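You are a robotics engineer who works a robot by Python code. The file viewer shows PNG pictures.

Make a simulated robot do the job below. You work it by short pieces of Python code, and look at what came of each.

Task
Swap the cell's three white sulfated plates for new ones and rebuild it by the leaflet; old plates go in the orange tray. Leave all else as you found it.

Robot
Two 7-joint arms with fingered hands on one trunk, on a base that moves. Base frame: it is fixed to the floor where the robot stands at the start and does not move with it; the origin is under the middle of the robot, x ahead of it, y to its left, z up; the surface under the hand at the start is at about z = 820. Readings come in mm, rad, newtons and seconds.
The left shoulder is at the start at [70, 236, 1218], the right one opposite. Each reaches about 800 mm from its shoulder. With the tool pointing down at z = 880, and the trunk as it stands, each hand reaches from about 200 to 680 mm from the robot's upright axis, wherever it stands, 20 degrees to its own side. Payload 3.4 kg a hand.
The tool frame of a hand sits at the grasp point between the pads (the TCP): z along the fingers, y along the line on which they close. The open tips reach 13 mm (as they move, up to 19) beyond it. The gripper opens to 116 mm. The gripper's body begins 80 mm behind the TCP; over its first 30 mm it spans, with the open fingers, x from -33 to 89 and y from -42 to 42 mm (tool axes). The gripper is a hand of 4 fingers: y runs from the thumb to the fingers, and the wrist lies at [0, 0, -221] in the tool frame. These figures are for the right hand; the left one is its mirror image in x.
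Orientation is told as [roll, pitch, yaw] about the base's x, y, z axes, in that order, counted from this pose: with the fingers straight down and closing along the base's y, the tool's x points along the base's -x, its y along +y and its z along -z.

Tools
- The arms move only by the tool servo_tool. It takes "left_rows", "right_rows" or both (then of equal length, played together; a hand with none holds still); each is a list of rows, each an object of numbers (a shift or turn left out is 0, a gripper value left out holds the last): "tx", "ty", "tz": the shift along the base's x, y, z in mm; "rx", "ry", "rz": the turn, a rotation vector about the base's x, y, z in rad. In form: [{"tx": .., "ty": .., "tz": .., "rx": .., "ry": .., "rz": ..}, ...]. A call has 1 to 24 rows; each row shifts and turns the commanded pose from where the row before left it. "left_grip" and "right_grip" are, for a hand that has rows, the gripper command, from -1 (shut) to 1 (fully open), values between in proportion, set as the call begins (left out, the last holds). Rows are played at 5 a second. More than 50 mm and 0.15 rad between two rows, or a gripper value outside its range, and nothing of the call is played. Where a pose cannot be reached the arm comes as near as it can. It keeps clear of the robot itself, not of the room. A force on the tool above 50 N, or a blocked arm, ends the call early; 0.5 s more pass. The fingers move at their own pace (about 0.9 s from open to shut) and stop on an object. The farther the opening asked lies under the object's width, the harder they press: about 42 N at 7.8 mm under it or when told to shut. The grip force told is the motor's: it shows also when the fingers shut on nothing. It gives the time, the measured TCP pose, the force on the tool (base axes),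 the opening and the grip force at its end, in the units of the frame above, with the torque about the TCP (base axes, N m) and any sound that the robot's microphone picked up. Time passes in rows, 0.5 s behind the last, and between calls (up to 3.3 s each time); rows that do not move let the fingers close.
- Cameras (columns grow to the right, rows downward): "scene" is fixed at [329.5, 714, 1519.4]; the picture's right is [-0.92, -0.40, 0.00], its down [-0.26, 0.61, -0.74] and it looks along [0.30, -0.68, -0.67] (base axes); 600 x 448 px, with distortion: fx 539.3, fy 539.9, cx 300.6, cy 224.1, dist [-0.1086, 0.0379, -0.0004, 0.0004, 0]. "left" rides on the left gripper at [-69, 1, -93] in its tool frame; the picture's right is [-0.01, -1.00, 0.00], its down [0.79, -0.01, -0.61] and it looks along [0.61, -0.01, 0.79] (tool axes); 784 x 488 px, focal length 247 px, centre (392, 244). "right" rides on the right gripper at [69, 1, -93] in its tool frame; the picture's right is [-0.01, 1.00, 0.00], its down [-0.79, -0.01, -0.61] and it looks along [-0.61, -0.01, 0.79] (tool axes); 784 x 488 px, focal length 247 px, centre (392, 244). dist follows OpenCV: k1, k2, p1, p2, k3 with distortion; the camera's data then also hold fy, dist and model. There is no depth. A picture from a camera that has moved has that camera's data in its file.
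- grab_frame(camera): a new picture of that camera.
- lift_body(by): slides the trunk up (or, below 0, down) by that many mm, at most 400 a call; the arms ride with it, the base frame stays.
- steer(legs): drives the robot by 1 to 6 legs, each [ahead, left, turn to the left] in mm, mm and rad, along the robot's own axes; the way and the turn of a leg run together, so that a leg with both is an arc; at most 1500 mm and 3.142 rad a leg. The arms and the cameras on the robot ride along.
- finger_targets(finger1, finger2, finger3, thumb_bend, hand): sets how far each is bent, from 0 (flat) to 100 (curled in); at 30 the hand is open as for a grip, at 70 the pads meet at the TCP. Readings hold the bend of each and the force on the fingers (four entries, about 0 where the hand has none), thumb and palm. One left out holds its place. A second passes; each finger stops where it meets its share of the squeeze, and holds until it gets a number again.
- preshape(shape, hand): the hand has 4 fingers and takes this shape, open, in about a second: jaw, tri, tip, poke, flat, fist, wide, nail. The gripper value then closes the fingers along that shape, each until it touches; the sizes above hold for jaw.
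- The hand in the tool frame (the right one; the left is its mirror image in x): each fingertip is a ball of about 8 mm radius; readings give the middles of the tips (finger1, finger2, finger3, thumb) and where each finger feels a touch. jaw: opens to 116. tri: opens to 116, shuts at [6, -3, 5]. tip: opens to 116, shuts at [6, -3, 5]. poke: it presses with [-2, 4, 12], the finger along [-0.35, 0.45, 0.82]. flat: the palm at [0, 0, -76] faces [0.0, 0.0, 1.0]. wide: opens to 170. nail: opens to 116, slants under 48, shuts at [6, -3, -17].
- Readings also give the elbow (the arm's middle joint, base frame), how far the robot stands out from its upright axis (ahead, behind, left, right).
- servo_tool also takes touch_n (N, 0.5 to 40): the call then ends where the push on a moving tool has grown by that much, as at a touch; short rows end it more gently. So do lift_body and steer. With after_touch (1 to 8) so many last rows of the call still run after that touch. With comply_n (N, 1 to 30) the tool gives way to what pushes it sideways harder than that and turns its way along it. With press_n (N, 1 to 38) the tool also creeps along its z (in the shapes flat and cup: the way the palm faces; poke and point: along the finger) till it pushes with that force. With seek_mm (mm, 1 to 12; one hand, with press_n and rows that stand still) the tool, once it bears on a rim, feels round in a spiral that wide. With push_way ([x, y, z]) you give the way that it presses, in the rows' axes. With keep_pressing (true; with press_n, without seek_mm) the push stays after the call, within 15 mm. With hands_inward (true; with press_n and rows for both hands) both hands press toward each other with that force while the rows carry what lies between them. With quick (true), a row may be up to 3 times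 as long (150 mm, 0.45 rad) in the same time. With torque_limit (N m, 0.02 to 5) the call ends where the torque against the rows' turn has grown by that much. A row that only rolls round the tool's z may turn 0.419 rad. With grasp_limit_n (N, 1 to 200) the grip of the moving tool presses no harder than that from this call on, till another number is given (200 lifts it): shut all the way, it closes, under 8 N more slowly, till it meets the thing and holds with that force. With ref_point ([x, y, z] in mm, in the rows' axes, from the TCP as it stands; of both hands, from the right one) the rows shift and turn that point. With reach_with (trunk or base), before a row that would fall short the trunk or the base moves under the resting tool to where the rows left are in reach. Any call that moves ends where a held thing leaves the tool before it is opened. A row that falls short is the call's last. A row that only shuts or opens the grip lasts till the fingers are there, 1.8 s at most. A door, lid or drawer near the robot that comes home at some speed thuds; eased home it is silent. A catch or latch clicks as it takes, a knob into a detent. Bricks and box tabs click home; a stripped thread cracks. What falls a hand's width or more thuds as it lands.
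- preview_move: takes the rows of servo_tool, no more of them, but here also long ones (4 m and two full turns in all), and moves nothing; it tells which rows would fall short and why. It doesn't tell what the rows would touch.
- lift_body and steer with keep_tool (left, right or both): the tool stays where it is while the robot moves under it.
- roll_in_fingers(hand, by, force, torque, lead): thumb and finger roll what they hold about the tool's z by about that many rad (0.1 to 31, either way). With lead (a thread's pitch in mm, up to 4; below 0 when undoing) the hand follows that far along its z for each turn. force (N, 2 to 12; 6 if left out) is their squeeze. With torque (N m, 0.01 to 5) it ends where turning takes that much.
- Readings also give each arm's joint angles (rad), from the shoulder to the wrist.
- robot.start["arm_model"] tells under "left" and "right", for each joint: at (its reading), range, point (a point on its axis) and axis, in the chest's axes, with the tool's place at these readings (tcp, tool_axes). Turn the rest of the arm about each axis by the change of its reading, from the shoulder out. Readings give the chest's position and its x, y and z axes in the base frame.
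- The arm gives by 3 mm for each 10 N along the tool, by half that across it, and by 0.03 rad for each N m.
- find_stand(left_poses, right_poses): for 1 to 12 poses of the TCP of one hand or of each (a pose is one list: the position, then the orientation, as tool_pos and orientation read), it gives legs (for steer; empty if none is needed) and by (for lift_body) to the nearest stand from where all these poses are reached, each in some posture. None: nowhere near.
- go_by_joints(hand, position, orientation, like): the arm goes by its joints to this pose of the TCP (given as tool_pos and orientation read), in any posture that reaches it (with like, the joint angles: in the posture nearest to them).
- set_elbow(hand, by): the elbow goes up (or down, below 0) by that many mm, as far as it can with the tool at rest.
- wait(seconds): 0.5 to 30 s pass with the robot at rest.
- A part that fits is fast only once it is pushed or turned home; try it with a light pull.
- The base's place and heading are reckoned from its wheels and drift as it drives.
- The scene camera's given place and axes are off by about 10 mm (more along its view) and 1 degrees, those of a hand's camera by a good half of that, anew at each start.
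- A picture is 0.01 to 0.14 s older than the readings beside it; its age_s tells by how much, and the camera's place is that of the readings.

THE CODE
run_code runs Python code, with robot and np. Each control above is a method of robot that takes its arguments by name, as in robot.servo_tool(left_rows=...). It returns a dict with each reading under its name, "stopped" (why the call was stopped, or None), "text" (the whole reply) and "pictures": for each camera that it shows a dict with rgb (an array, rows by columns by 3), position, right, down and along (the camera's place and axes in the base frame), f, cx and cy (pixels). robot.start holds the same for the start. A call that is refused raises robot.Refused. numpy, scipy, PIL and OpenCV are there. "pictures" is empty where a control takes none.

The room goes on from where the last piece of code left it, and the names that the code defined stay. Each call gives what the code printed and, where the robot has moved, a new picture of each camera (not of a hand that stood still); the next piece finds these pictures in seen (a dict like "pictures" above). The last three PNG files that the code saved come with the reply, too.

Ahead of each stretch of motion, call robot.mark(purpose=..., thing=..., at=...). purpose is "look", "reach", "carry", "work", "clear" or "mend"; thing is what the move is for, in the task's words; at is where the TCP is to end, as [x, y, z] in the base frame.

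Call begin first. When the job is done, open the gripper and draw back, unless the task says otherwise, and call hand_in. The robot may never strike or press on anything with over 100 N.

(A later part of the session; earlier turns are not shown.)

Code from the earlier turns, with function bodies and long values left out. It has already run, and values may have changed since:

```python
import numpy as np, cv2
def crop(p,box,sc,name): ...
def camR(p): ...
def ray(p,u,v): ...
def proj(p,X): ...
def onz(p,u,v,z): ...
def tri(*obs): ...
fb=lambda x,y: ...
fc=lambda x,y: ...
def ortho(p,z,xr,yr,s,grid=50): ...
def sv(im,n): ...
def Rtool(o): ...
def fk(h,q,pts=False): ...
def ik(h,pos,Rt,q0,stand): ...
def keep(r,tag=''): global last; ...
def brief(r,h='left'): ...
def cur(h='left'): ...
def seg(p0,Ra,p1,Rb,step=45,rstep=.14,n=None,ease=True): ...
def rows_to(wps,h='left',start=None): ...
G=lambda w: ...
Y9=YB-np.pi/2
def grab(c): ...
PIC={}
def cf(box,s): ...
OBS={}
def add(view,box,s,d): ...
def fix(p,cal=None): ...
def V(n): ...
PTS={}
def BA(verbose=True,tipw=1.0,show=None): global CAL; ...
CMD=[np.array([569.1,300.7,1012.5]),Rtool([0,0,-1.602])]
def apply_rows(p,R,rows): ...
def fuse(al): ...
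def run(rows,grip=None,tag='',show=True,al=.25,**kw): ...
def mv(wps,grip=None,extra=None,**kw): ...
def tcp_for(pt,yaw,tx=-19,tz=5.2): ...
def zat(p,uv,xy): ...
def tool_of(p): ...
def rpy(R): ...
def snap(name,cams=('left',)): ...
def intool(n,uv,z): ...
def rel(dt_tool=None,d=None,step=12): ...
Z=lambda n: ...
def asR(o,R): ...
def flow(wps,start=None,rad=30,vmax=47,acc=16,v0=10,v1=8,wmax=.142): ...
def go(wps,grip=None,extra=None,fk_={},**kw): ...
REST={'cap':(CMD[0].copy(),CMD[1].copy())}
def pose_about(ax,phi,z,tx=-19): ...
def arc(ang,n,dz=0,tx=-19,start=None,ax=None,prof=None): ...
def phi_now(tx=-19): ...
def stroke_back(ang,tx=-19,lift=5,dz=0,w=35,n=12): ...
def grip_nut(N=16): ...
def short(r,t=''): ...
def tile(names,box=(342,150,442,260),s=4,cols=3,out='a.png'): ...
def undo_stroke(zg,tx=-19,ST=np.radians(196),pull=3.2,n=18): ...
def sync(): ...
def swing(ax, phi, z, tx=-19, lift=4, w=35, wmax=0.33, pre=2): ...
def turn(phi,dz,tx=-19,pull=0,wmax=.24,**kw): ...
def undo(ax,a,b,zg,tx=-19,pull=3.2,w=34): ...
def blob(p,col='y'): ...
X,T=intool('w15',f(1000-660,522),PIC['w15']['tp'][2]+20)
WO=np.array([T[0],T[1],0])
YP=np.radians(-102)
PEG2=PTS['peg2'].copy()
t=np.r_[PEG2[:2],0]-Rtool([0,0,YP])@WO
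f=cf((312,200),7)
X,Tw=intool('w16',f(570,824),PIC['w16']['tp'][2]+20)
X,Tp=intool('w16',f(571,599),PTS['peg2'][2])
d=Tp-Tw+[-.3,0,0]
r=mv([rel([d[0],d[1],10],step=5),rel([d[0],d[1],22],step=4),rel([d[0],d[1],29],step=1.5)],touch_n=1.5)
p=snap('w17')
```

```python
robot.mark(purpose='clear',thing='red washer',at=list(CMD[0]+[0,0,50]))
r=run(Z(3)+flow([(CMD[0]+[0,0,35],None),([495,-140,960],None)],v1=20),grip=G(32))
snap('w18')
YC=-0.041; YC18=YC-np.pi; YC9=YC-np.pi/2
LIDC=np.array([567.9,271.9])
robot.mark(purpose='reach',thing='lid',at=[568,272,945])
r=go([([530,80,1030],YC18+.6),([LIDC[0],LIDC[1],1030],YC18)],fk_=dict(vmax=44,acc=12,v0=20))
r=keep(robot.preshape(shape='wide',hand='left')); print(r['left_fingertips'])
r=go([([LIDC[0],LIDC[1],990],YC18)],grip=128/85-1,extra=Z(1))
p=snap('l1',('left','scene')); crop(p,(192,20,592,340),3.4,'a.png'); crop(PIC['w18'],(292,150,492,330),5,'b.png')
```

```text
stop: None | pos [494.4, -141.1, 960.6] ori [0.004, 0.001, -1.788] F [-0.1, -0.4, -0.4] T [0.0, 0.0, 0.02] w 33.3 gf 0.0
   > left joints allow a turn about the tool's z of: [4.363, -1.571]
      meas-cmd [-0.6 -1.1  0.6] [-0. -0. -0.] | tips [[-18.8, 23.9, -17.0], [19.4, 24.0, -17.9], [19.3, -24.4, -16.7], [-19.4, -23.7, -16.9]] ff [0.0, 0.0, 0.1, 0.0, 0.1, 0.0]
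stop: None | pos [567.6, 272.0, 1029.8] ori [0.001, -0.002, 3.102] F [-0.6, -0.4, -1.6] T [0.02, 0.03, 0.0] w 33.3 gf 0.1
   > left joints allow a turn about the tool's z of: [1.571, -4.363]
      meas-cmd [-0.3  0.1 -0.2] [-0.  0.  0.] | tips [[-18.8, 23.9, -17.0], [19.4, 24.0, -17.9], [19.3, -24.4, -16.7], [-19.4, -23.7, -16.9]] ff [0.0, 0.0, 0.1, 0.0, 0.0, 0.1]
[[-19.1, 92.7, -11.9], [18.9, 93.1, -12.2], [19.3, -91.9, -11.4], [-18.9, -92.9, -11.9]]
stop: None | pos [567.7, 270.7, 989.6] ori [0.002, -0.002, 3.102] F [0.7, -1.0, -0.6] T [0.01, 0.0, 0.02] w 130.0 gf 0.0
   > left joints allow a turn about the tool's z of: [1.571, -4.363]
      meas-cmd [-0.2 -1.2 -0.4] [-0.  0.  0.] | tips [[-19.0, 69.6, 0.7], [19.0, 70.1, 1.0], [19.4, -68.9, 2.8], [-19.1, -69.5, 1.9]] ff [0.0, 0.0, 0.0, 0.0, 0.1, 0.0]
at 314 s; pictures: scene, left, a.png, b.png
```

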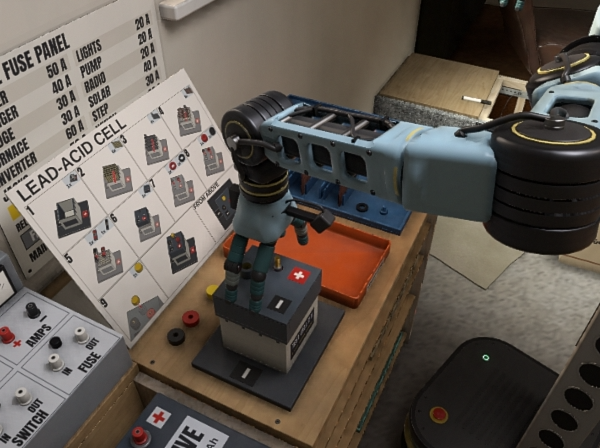

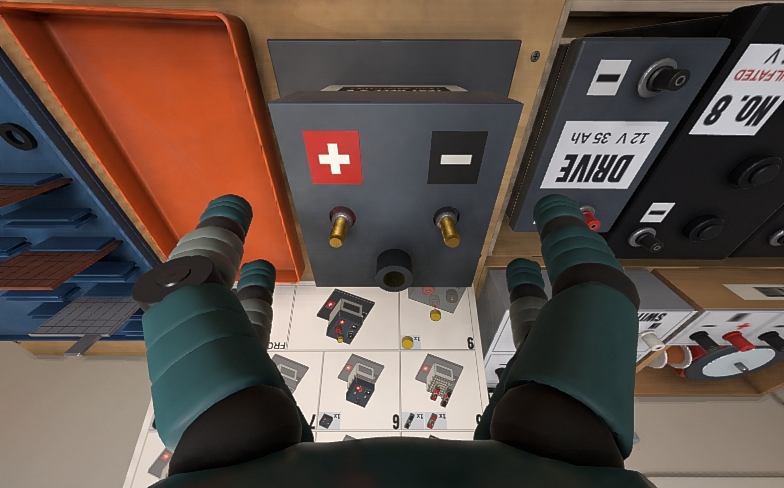

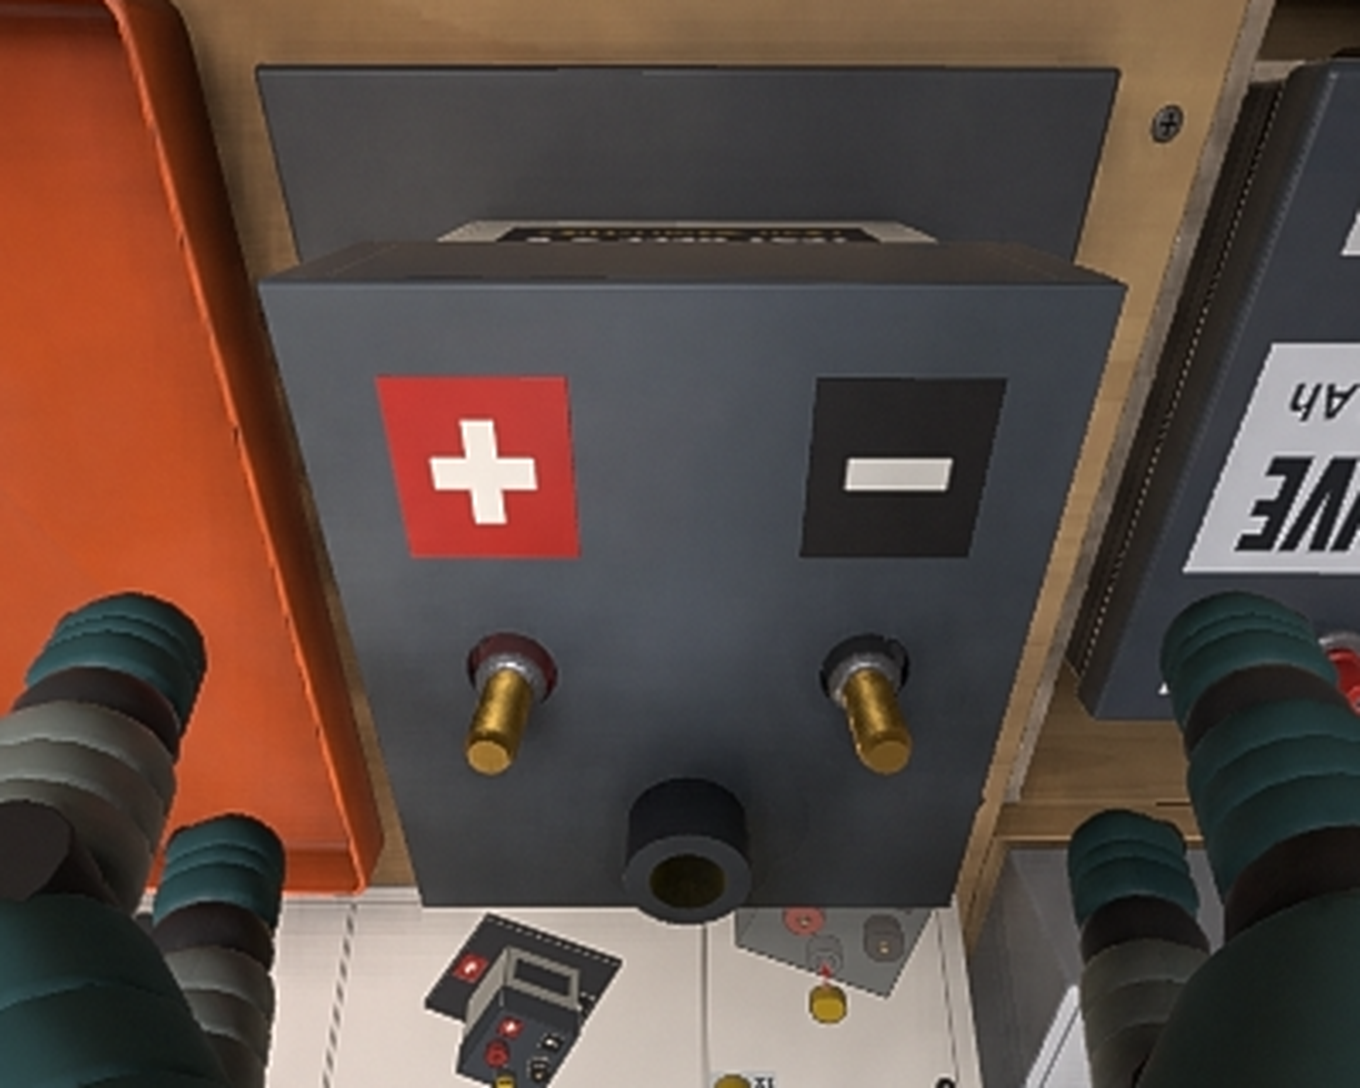

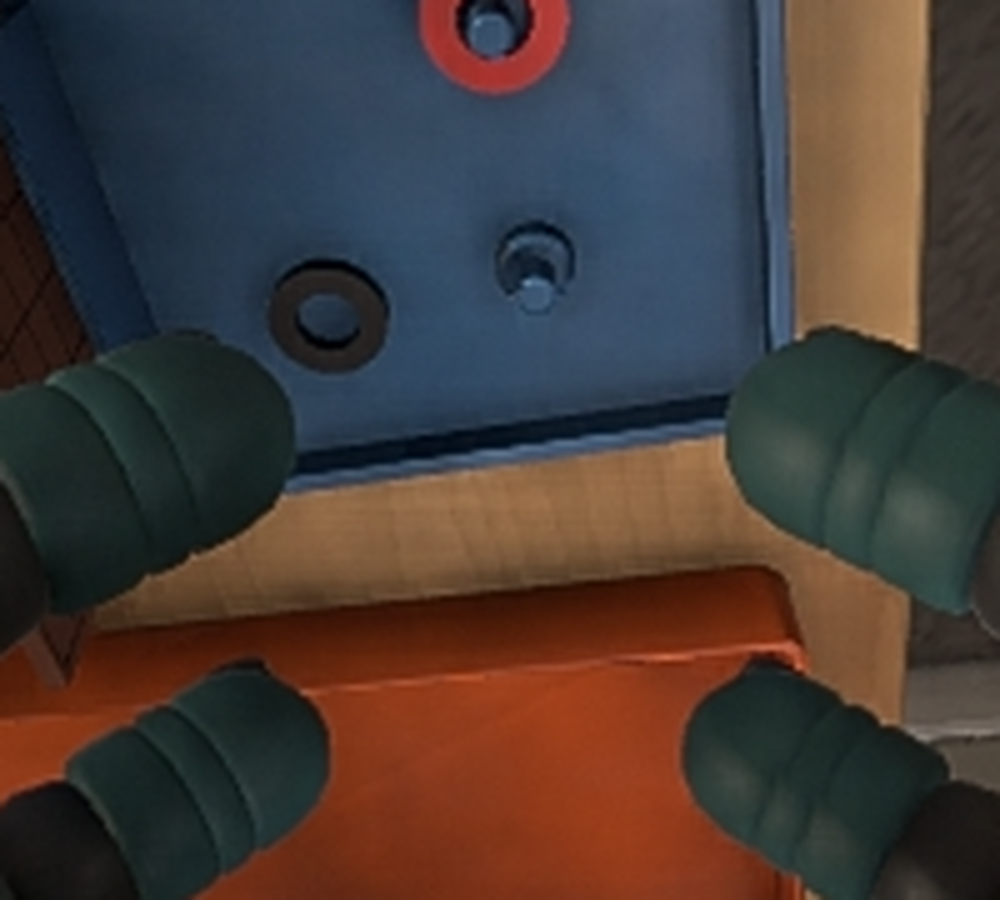

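```python
f=cf((192,20),3.4)
add('l1',(192,20),3.4,{'lid_fr':(260,283),'lid_fl':(1127,286),'lid_br':(422,906),'lid_bl':(951,906),'rpost':(488,756),'bpost':(889,755),'neck':(687,881),'pl_c1':(375,376),'pl_c2':(568,376),'pl_c3':(580,558),'pl_c4':(412,557),'mi_c4':(801,557),'mi_c1':(817,378),'plus_lid':(483,473),'minus':(898,475)})
BA(verbose=False)
C=np.array([intool('l1',OBS['l1'][k],960.3)[1] for k in ('lid_fr','lid_fl','lid_br','lid_bl')]); print(C,C.mean(0))
print({k:PTS[k].round(1) for k in ('lid_fr','lid_fl','lid_br','bpost','rpost','neck')})
T=C.mean(0)
r=mv([rel([T[0],T[1],14],step=14),rel([T[0],T[1],T[2]+7.5],step=8)],touch_n=6)
r=run(Z(7),grip=-1,grasp_limit_n=24); print(r['left_touch']); snap('l2')
LIDG=(CMD[0].copy(),CMD[1].copy())
robot.mark(purpose='work',thing='lid (pull off)',at=list(CMD[0]+[0,0,45]))
r=mv([rel(d=[0,0,12],step=2)],touch_n=14)
p=snap('l3',('left','scene')); crop(PIC['l3_scene'],(170,190,370,420),5,'a.png')
```

```text
[[-56.48  53.86  29.33]
 [-56.5  -55.77  29.21]
 [ 57.59  54.53  29.09]
 [ 57.3  -56.09  28.97]] [ 0.48 -0.86 29.15]
{'lid_fr': array([507.9, 218.9, 959.7]), 'lid_fl': array([512.3, 329.2, 960.5]), 'lid_br': array([622.9, 213.8, 959.5]), 'bpost': array([569.1, 301.5, 982.4]), 'rpost': array([566.6, 242. , 983.5]), 'neck': array([601.4, 270.3, 976.1])}
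stop: None | pos [567.7, 271.1, 953.5] ori [0.002, -0.002, 3.102] F [-0.1, -0.3, -0.2] T [0.02, 0.0, 0.0] w 127.1 gf 0.0
   > left joints allow a turn about the tool's z of: [1.571, -4.189]
      meas-cmd [-0.6 -1.3  0.3] [-0.  0.  0.] | tips [[-18.6, 72.4, 1.2], [19.0, 71.4, 0.2], [18.5, -72.0, 2.3], [-19.3, -71.3, 0.7]] ff [0.0, 0.0, 0.0, 0.0, 0.0, 0.0]
stop: None | pos [566.8, 273.0, 955.8] ori [0.002, 0.0, 3.1] F [0.2, 2.3, 4.3] T [-0.08, 0.0, -0.05] w 112.3 gf 23.9
   > left joints allow a turn about the tool's z of: [1.571, -4.189]
      meas-cmd [-1.4  0.9  2.5] [-0. -0. -0.] | tips [[-19.1, 63.3, 4.6], [19.1, 64.2, 4.9], [19.2, -61.0, 6.7], [-18.2, -61.5, 6.2]] ff [24.4, 24.2, 23.6, 0.1, 27.0, 0.0]
[[-18.8, 57.2, -5.4], [19.2, 57.3, -4.7], [19.3, -55.1, -4.7], [-19.3, -55.3, -5.1]]
stop: None | pos [568.2, 272.5, 963.8] ori [0.002, -0.002, 3.102] F [0.0, -0.7, -1.2] T [0.0, -0.03, 0.0] w 112.3 gf 24.3
   > left joints allow a turn about the tool's z of: [1.571, -4.189]
   > heard: pop
      meas-cmd [ 0.   0.4 -1.5] [-0.  0.  0.] | tips [[-19.1, 63.3, 4.6], [19.1, 64.2, 4.9], [19.2, -61.0, 6.7], [-18.2, -61.5, 6.2]] ff [24.8, 24.4, 24.4, 0.0, 25.5, 0.0]
at 320 s; pictures: scene, left, a.png
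```

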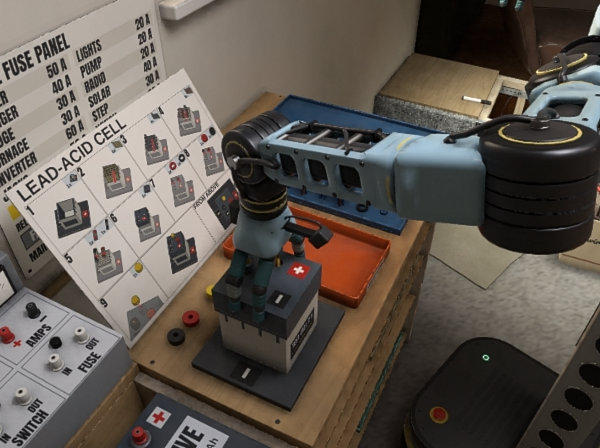

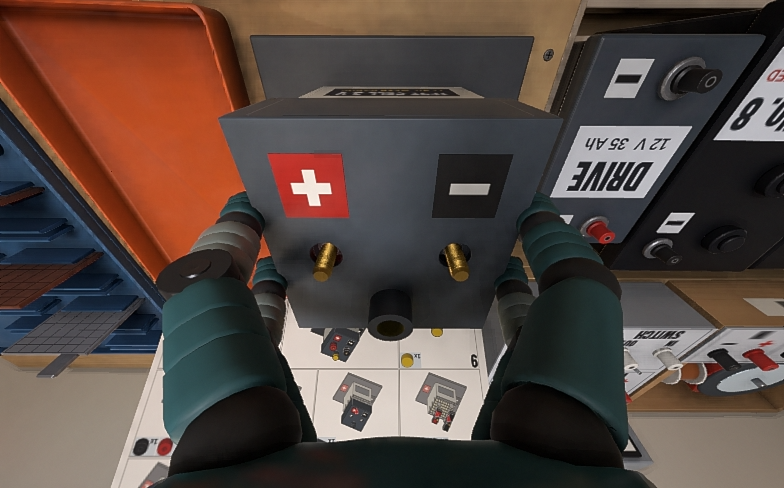

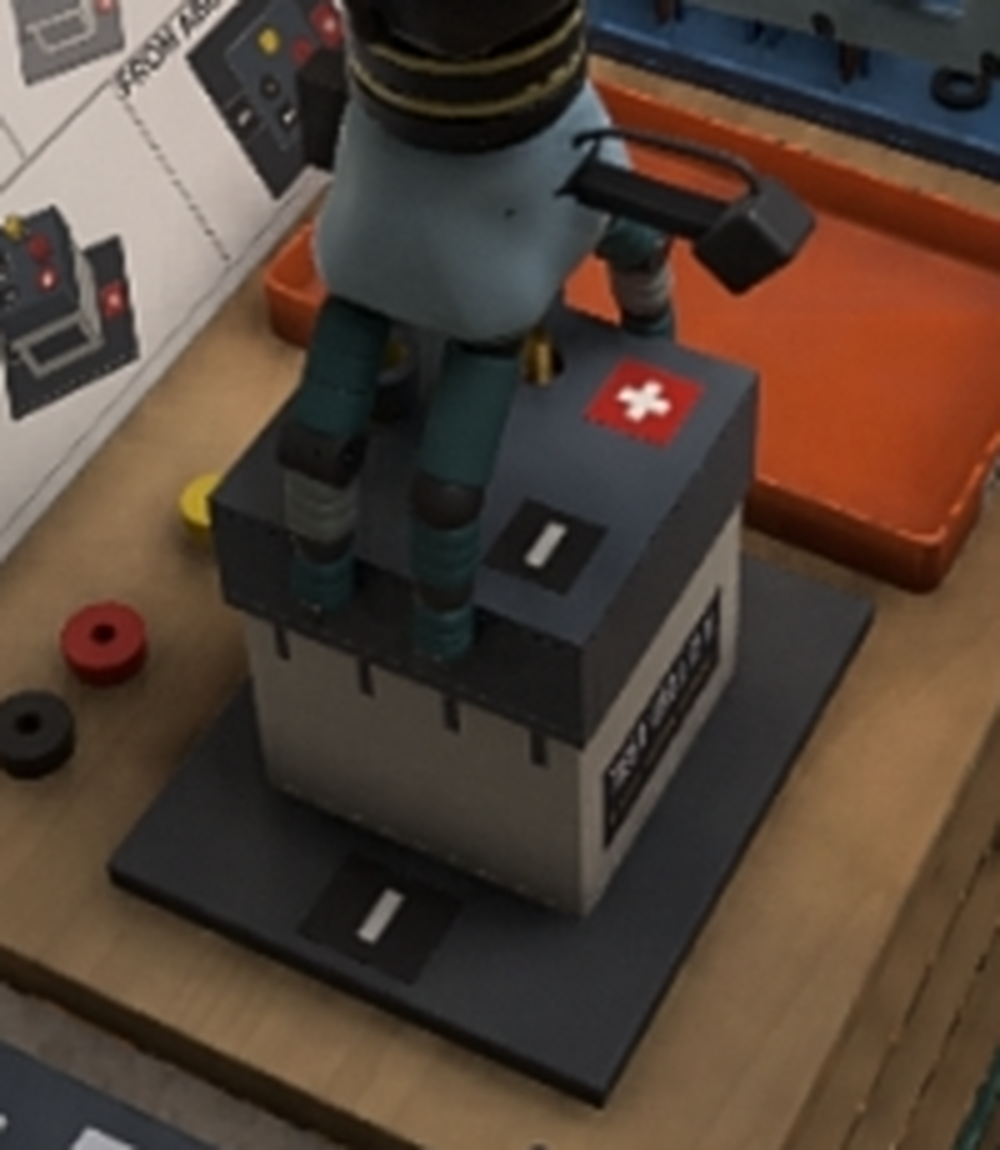

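```python
robot.mark(purpose='carry',thing='lid (to the blue tray)',at=[522,-362,858])
r=mv([rel(d=[0,0,25],step=5),rel(d=[0,0,66],step=10)],touch_n=6); snap('l4',('left','scene'))
if not r['stopped']:
    r=go([(CMD[0]+[0,0,22],None),([520,-60,1050],YC18),([522,-362,1000],YC18),([522,-362,890],YC18)],fk_=dict(vmax=44,acc=10,v1=6))
    p=snap('l5',('left','scene')); crop(PIC['l5_scene'],(190,210,340,380),7,'a.png')
```

```text
stop: None | pos [567.8, 272.2, 1030.4] ori [0.002, -0.002, 3.102] F [0.0, -0.4, -2.1] T [0.01, 0.01, 0.01] w 112.3 gf 23.8
   > left joints allow a turn about the tool's z of: [1.571, -4.363]
      meas-cmd [-0.4  0.  -0.5] [-0.  0.  0.] | tips [[-19.1, 63.3, 4.6], [19.1, 64.2, 4.9], [19.2, -61.0, 6.7], [-18.2, -61.5, 6.2]] ff [24.6, 24.2, 23.9, 0.1, 25.4, 0.1]
stop: None | pos [521.8, -360.9, 888.4] ori [0.001, 0.0, 3.102] F [0.5, -1.2, -2.1] T [0.01, -0.03, -0.05] w 112.3 gf 23.5
   > left joints allow a turn about the tool's z of: [2.793, -3.142]
      meas-cmd [-0.2  1.1 -1.6] [-0.  0.  0.] | tips [[-18.6, 63.8, 5.0], [18.7, 63.3, 5.2], [19.2, -61.0, 6.7], [-18.2, -61.5, 6.2]] ff [22.5, 22.0, 21.7, 0.1, 23.5, 0.0]
at 329 s; pictures: scene, left, a.png
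```

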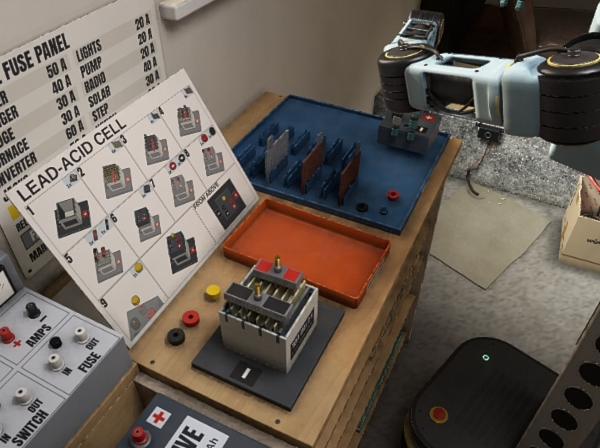

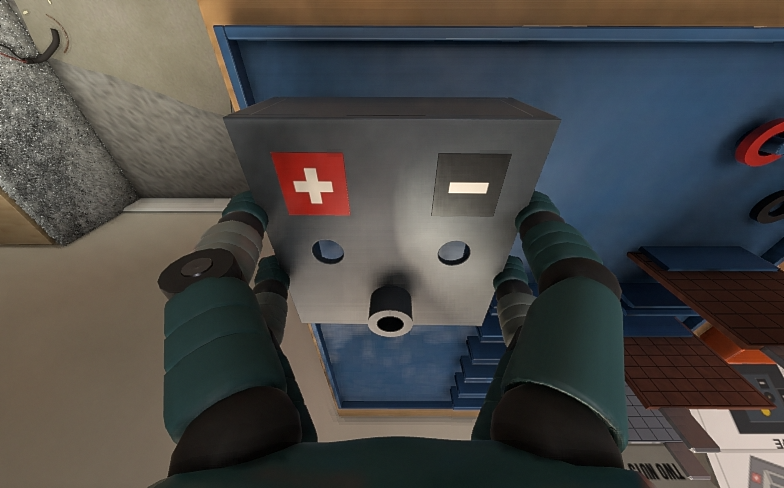

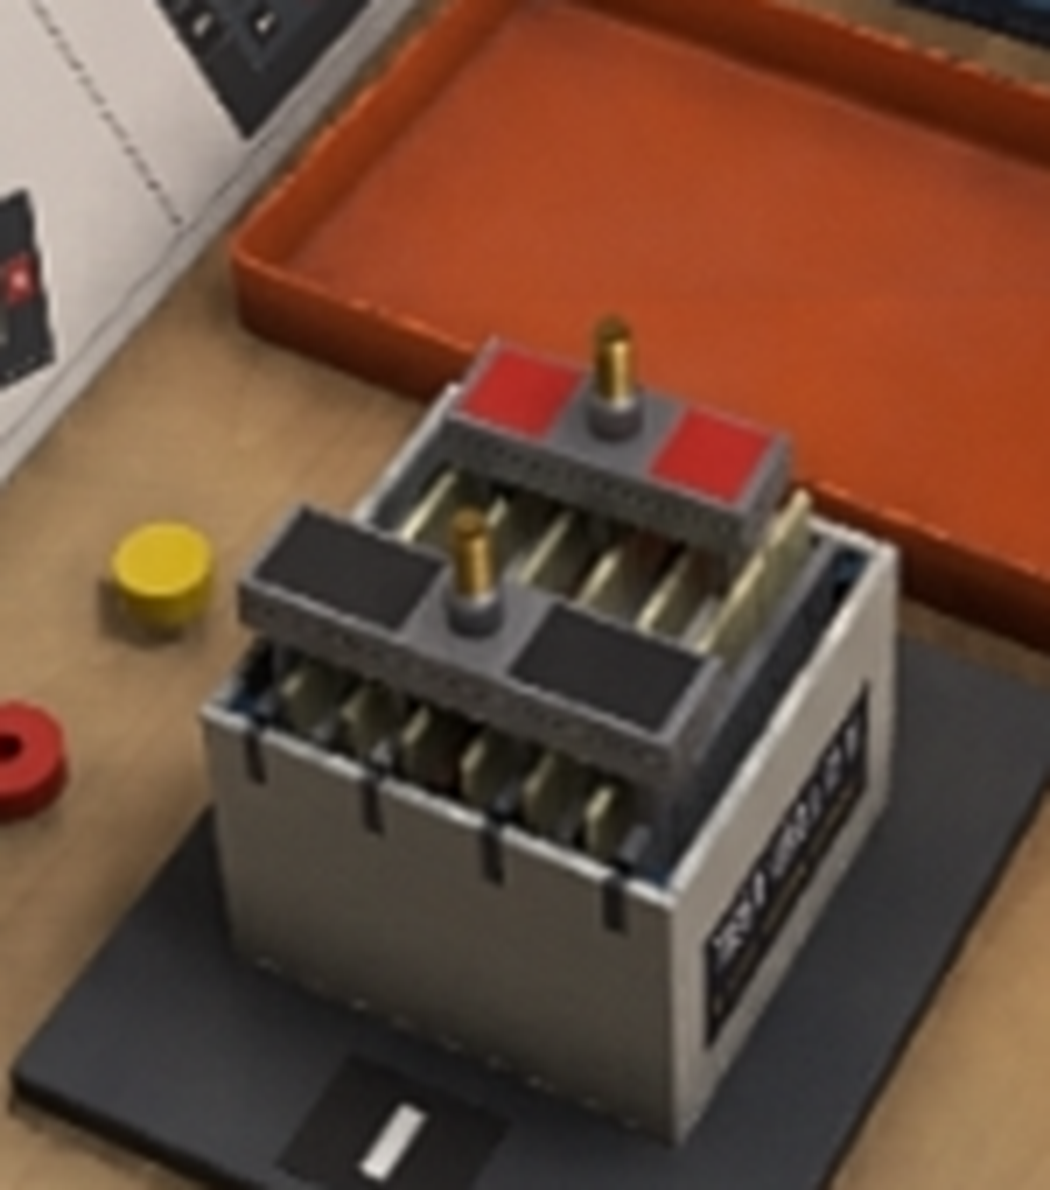

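```python
p=V('l5'); print(onz(p,240,42,824),onz(p,228,39,833),onz(p,343,402,824),onz(p,470,340,855))
r=mv([rel(d=[0,0,-20],step=7),rel(d=[0,0,-38],step=2)],touch_n=3)
REST['lid']=(CMD[0].copy(),CMD[1].copy()); p=snap('l6',('left','scene')); crop(PIC['l6_scene'],(340,70,470,210),7,'a.png')
```

```text
[ 439.31 -432.75  824.  ] [ 438.45 -433.59  833.  ] [ 883.51 -453.14  824.  ] [ 659.87 -293.77  855.  ]
stop: stopped in row 6 (left hand): the force on the tool changed by as much as was asked; the commanded pose now lies on the row's line, as far along as the tool got | pos [521.6, -363.2, 869.8] ori [0.003, 0.003, 3.101] F [-0.2, -0.3, -0.2] T [-0.09, -0.1, -0.02] w 112.3 gf 24.3
   > left joints allow a turn about the tool's z of: [2.793, -3.316]
   > stopped in row 6 (left hand): the force on the tool changed by as much as was asked; the commanded pose now lies on the row's line, as far along as the tool got
      meas-cmd [-0.4 -1.5 18.2] [-0. -0.  0.] | tips [[-18.6, 63.8, 5.0], [18.7, 63.3, 5.2], [19.2, -61.0, 6.7], [-18.2, -61.5, 6.2]] ff [22.3, 22.5, 22.2, 0.0, 23.4, 0.1]
at 331 s; pictures: scene, left, a.png
```

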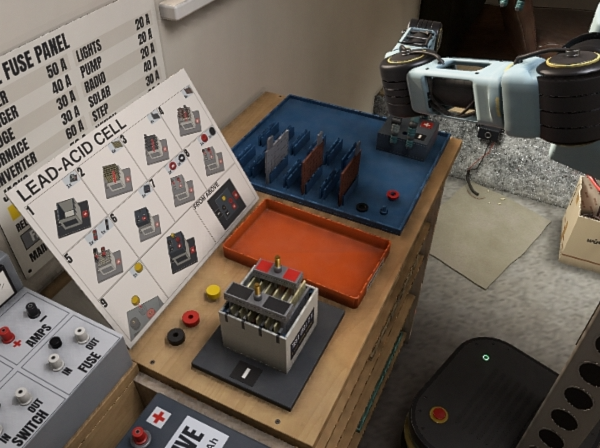

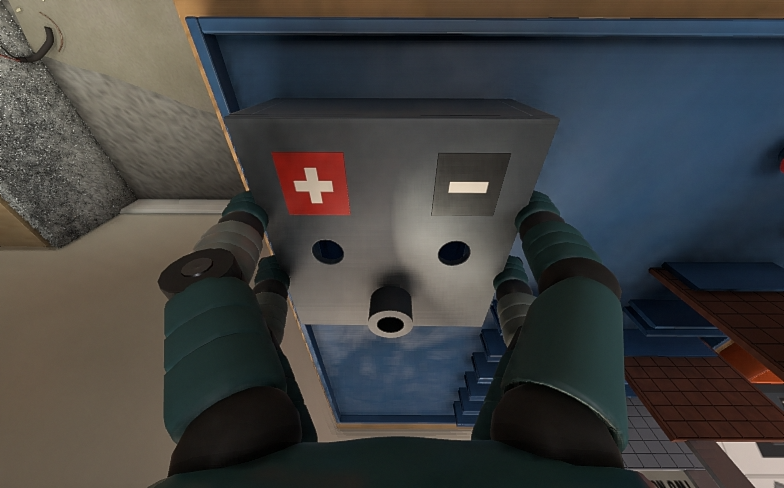

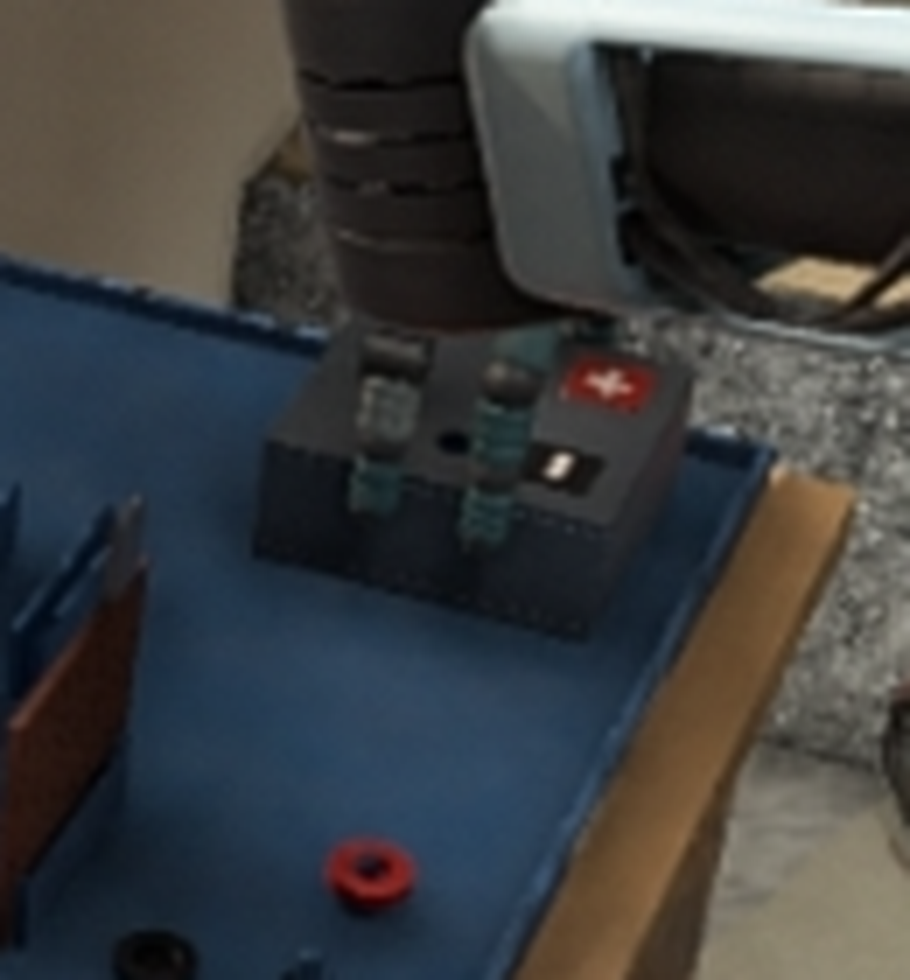

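```python
GW=lambda w: float(np.clip(w/85-1,-1,1))
robot.mark(purpose='clear',thing='lid',at=list(CMD[0]+[0,0,60]))
r=run(Z(3)+flow([(CMD[0]+[0,0,55],None)],v1=25),grip=GW(128)); snap('l7')
robot.mark(purpose='reach',thing='black strap',at=[569,301.5,950])
r=go([([522,-350,1020],YC18),([540,60,1050],YC18),([569,301.5,1050],YC18),([569,301.5,1005],YC18)],grip=GW(38),fk_=dict(vmax=46,acc=12,v0=25,v1=6))
p=snap('s1',('left','scene')); crop(p,(212,70,512,330),4.5,'a.png')
```

```text
stop: None | pos [521.3, -363.6, 924.8] ori [0.001, 0.001, 3.101] F [-0.1, 0.1, 0.4] T [-0.02, -0.02, 0.0] w 127.2 gf 0.0
   > left joints allow a turn about the tool's z of: [2.793, -3.142]
      meas-cmd [-0.3 -0.4  0. ] [0. 0. 0.] | tips [[-19.1, 72.1, 0.8], [19.1, 72.2, 0.9], [19.5, -72.0, 1.8], [-18.3, -72.2, 1.1]] ff [0.1, 0.0, 0.0, 0.0, 0.0, 0.1]
stop: None | pos [568.7, 303.8, 1004.9] ori [-0.001, -0.004, 3.1] F [0.8, 0.2, -0.5] T [0.03, -0.03, 0.0] w 36.8 gf 0.0
   > left joints allow a turn about the tool's z of: [1.571, -4.363]
      meas-cmd [-0.3  2.3 -0.1] [ 0.  0. -0.] | tips [[-18.8, 27.3, 5.4], [18.4, 26.9, 5.1], [19.9, -27.4, 4.7], [-18.5, -26.5, 5.0]] ff [0.0, 0.1, 0.0, 0.0, 0.0, 0.1]
at 338 s; pictures: scene, left, a.png
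```

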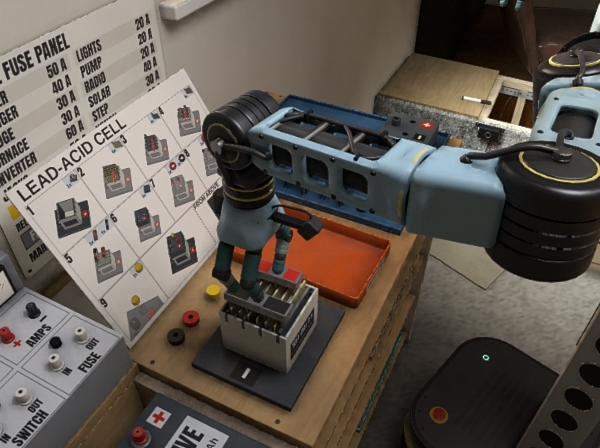

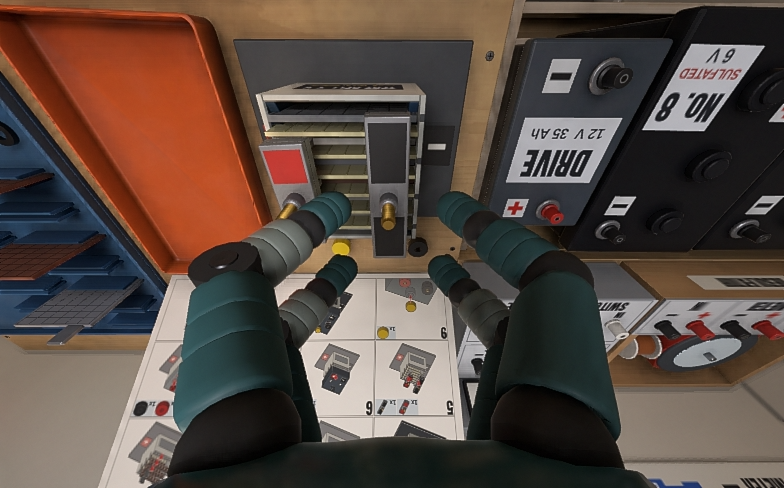

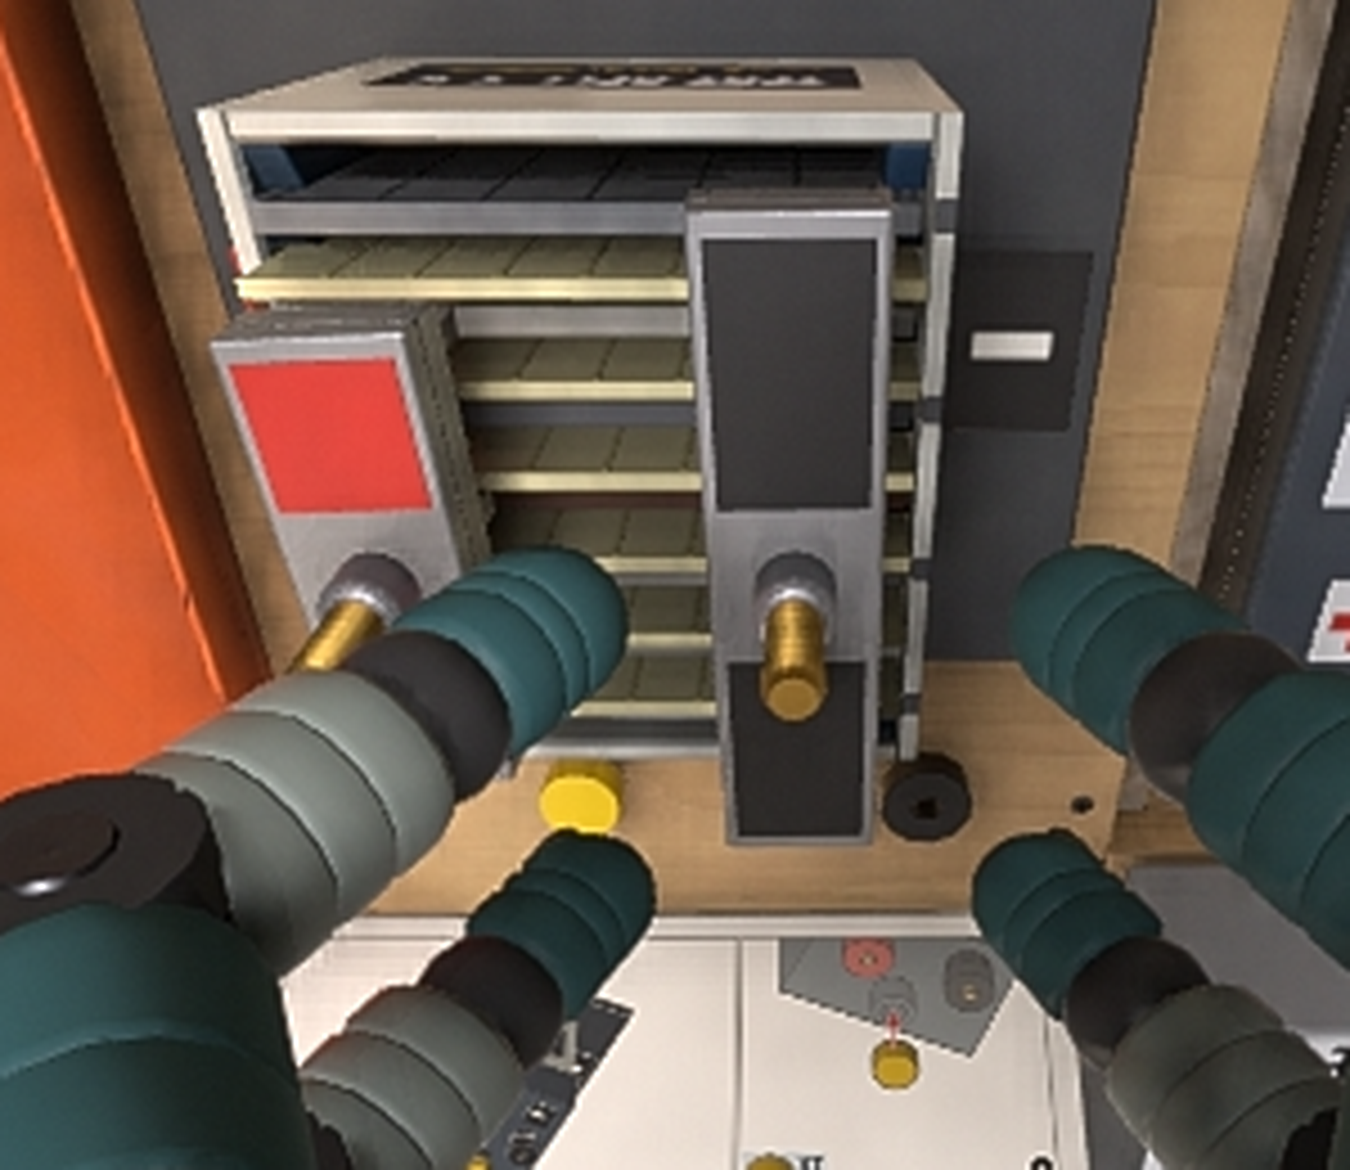

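```python
f=cf((212,70),4.5); p=V('s1')
add('s1',(212,70),4.5,{'bpost':(793,698),'screw2':(1082,804)})
print(intool('s1',f(793,698),982.8))
for z in (946,949,952,955):
    C=np.array([onz(p,*f(*c),z) for c in ((689,209),(892,209),(726,845),(873,843))]); print(z,C.mean(0),np.linalg.norm(C[0]-C[1]),np.linalg.norm(C[0]-C[2]))
fs=cf((190,210),7); s=PIC['l5_scene']
# scene offset from the post tip
off=onz(s,*fs(469,519),982.8)-np.array([569.1,301.5,982.8]); print('scene off',off)
def sz(uv,xy): return zat(s,fs(*uv),np.array(xy)+off[:2])
print('strap fl top',sz((672,748),[518.5,315.5]),'bottom',sz((672,795),[518.5,315.5]),'case fl top',sz((672,905),[517,324]))
print('red',[onz(p,*f(*c),952) for c in ((213,343),(405,333))])
print('case',[onz(p,*f(*c),917) for c in ((197,109),(963,112),(918,758))])
```

```text
(array([569.44, 301.77, 982.8 ]), array([ 0.92,  2.78, 21.99]))
946 [573.3  301.66 946.  ] 24.821120836111476 102.28258550640894
949 [571.75 301.76 949.  ] 24.326755442856403 100.2454103546142
952 [570.2  301.85 952.  ] 23.832390049601273 98.20823520281925
955 [568.65 301.95 955.  ] 23.3380246563462 96.1710600510244
scene off [ 4.66 -5.3   0.  ]
strap fl top [525.12 311.15 955.22] bottom [525.38 311.28 940.9 ] case fl top [522.35 319.04 917.1 ]
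red [array([533.58, 230.36, 952.  ]), array([533.32, 254.71, 952.  ])]
case [array([511.8, 221.2, 917. ]), array([516.21, 327.41, 917.  ]), array([627.48, 323.42, 917.  ])]
at 338 s; pictures: none, as the robot has not moved
```

```python
X,T=intool('s1',f(793,698),982.8)
r=mv([rel([T[0],T[1],16],step=16),rel([T[0],T[1],T[2]+30.3],step=8)],grip=GW(34),touch_n=6)
r=run(Z(7),grip=-1,grasp_limit_n=20); print(r['left_touch']); snap('s2')
BSG=(CMD[0].copy(),CMD[1].copy())
robot.mark(purpose='work',thing='black strap (pull off the lugs)',at=list(CMD[0]+[0,0,25]))
r=mv([rel(d=[0,0,12],step=2)],touch_n=14)
p=snap('s3',('left','scene')); tile(['s2','s3'],box=(232,80,512,350),s=2.6,cols=2); crop(PIC['s3_scene'],(190,210,340,380),6,'b.png')
```

```text
stop: None | pos [570.0, 300.6, 953.2] ori [-0.001, -0.004, 3.1] F [0.1, -1.8, 0.6] T [-0.01, -0.02, -0.04] w 33.8 gf 0.1
   > left joints allow a turn about the tool's z of: [1.571, -4.363]
      meas-cmd [0.3 1.3 0.5] [ 0.  0. -0.] | tips [[-19.3, 24.2, 4.8], [18.8, 25.6, 5.6], [18.6, -25.1, 5.1], [-19.3, -25.5, 5.3]] ff [0.0, 0.0, 0.0, 0.1, 0.1, 0.0]
stop: None | pos [571.1, 299.6, 952.8] ori [-0.001, -0.003, 3.1] F [-0.2, -0.3, -0.6] T [-0.01, -0.02, 0.01] w 22.3 gf 20.6
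   > left joints allow a turn about the tool's z of: [1.571, -4.363]
      meas-cmd [ 1.3 -0.  -0. ] [ 0.  0. -0.] | tips [[-19.0, 16.7, 4.2], [19.1, 17.2, 4.4], [19.1, -18.3, 3.7], [-19.2, -18.4, 3.8]] ff [18.3, 18.2, 17.7, 0.0, 18.7, 0.0]
[[-19.4, 12.0, 4.2], [18.3, 12.7, 3.5], [18.6, -12.7, 4.0], [-19.0, -13.1, 3.4]]
stop: None | pos [569.2, 300.1, 964.4] ori [-0.001, -0.004, 3.1] F [0.7, 0.9, -3.7] T [-0.02, 0.04, -0.02] w 22.3 gf 19.9
   > left joints allow a turn about the tool's z of: [1.571, -4.363]
      meas-cmd [-0.9  0.5 -0.4] [ 0.  0. -0.] | tips [[-19.0, 16.7, 4.2], [19.1, 17.2, 4.4], [19.1, -18.3, 3.7], [-19.2, -18.4, 3.8]] ff [18.3, 18.1, 17.9, 0.0, 18.6, 0.1]
at 345 s; pictures: scene, left, a.png, b.png
```

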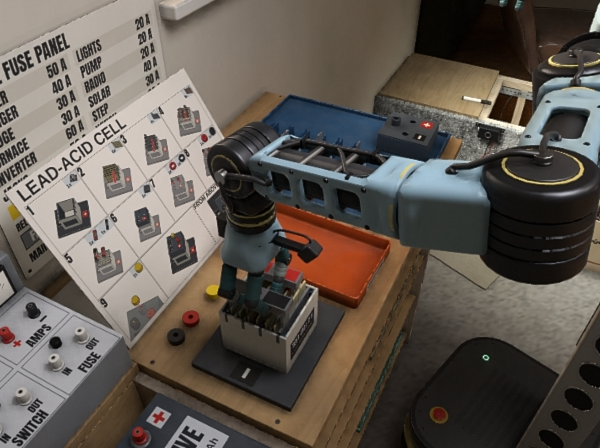

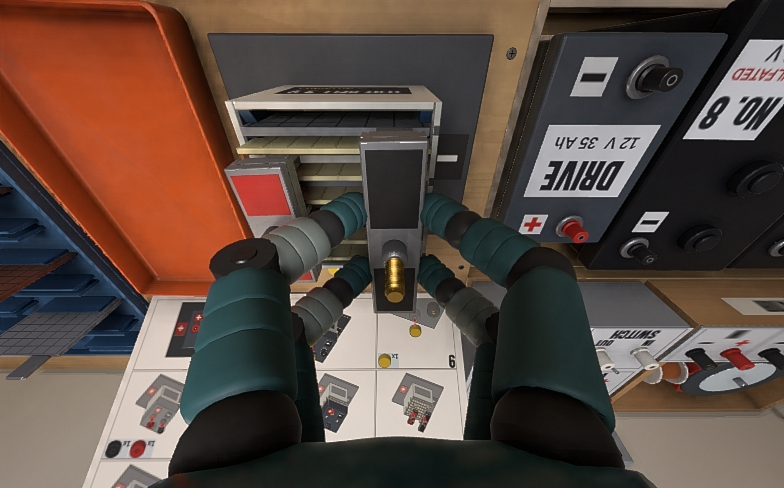

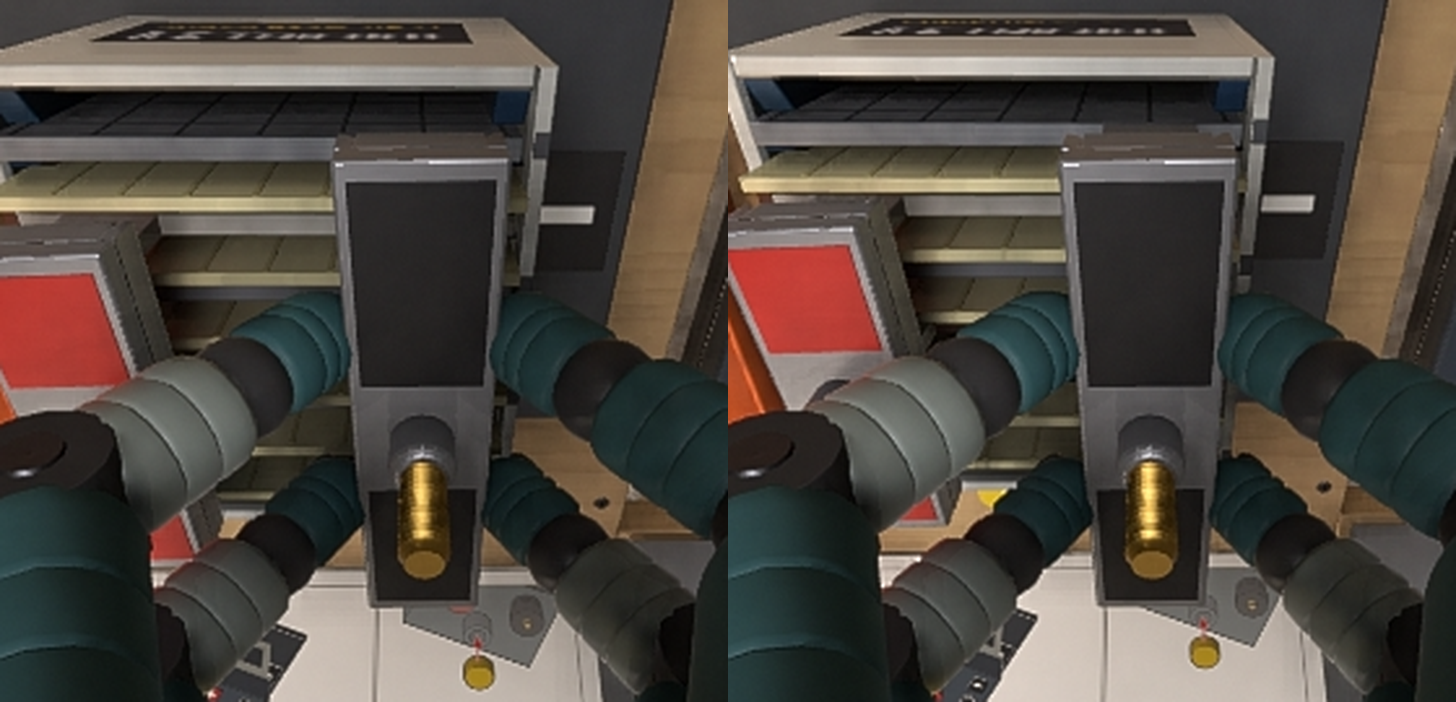

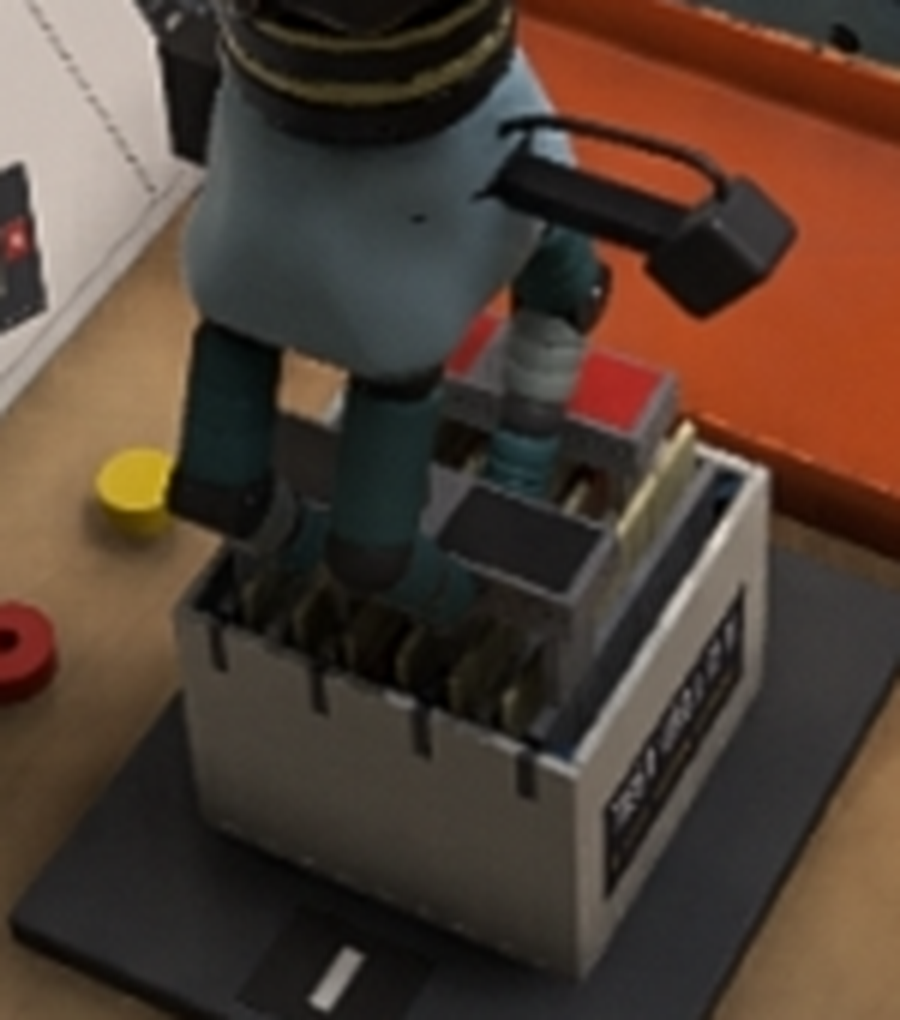

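```python
robot.mark(purpose='carry',thing='black strap (to the blue tray)',at=[489,-243,837])
r=mv([rel(d=[0,0,14],step=7)],touch_n=6); snap('s4')
r=go([(CMD[0]+[0,0,55],None),([540,130,1035],YC18+.3),([489,-235,985],YC9),([489,-243,915],YC9),([489,-243,856],YC9)],fk_=dict(vmax=44,acc=10,v1=5,v0=12))
p=snap('s5',('left','scene'))
```

```text
stop: None | pos [570.4, 300.6, 979.2] ori [-0.001, -0.003, 3.1] F [0.0, -0.8, -3.1] T [0.0, 0.0, -0.02] w 22.3 gf 19.8
   > left joints allow a turn about the tool's z of: [1.571, -4.363]
      meas-cmd [0.5 0.9 0.5] [ 0.  0. -0.] | tips [[-19.0, 16.7, 4.2], [19.1, 17.2, 4.4], [19.1, -18.3, 3.7], [-19.2, -18.4, 3.8]] ff [18.3, 18.1, 17.8, 0.0, 18.6, 0.0]
stop: None | pos [487.0, -244.1, 856.2] ori [-0.002, 0.0, -1.606] F [0.2, 0.2, -3.5] T [0.0, 0.02, -0.01] w 22.3 gf 19.9
   > left joints allow a turn about the tool's z of: [4.712, -1.92]
      meas-cmd [-2.  -1.1  0.2] [0.   0.   0.01] | tips [[-19.0, 16.7, 4.2], [19.1, 17.2, 4.4], [19.1, -18.3, 3.7], [-18.8, -16.2, 3.8]] ff [18.2, 18.0, 17.8, 0.0, 18.6, 0.0]
at 350 s; pictures: scene, left
```

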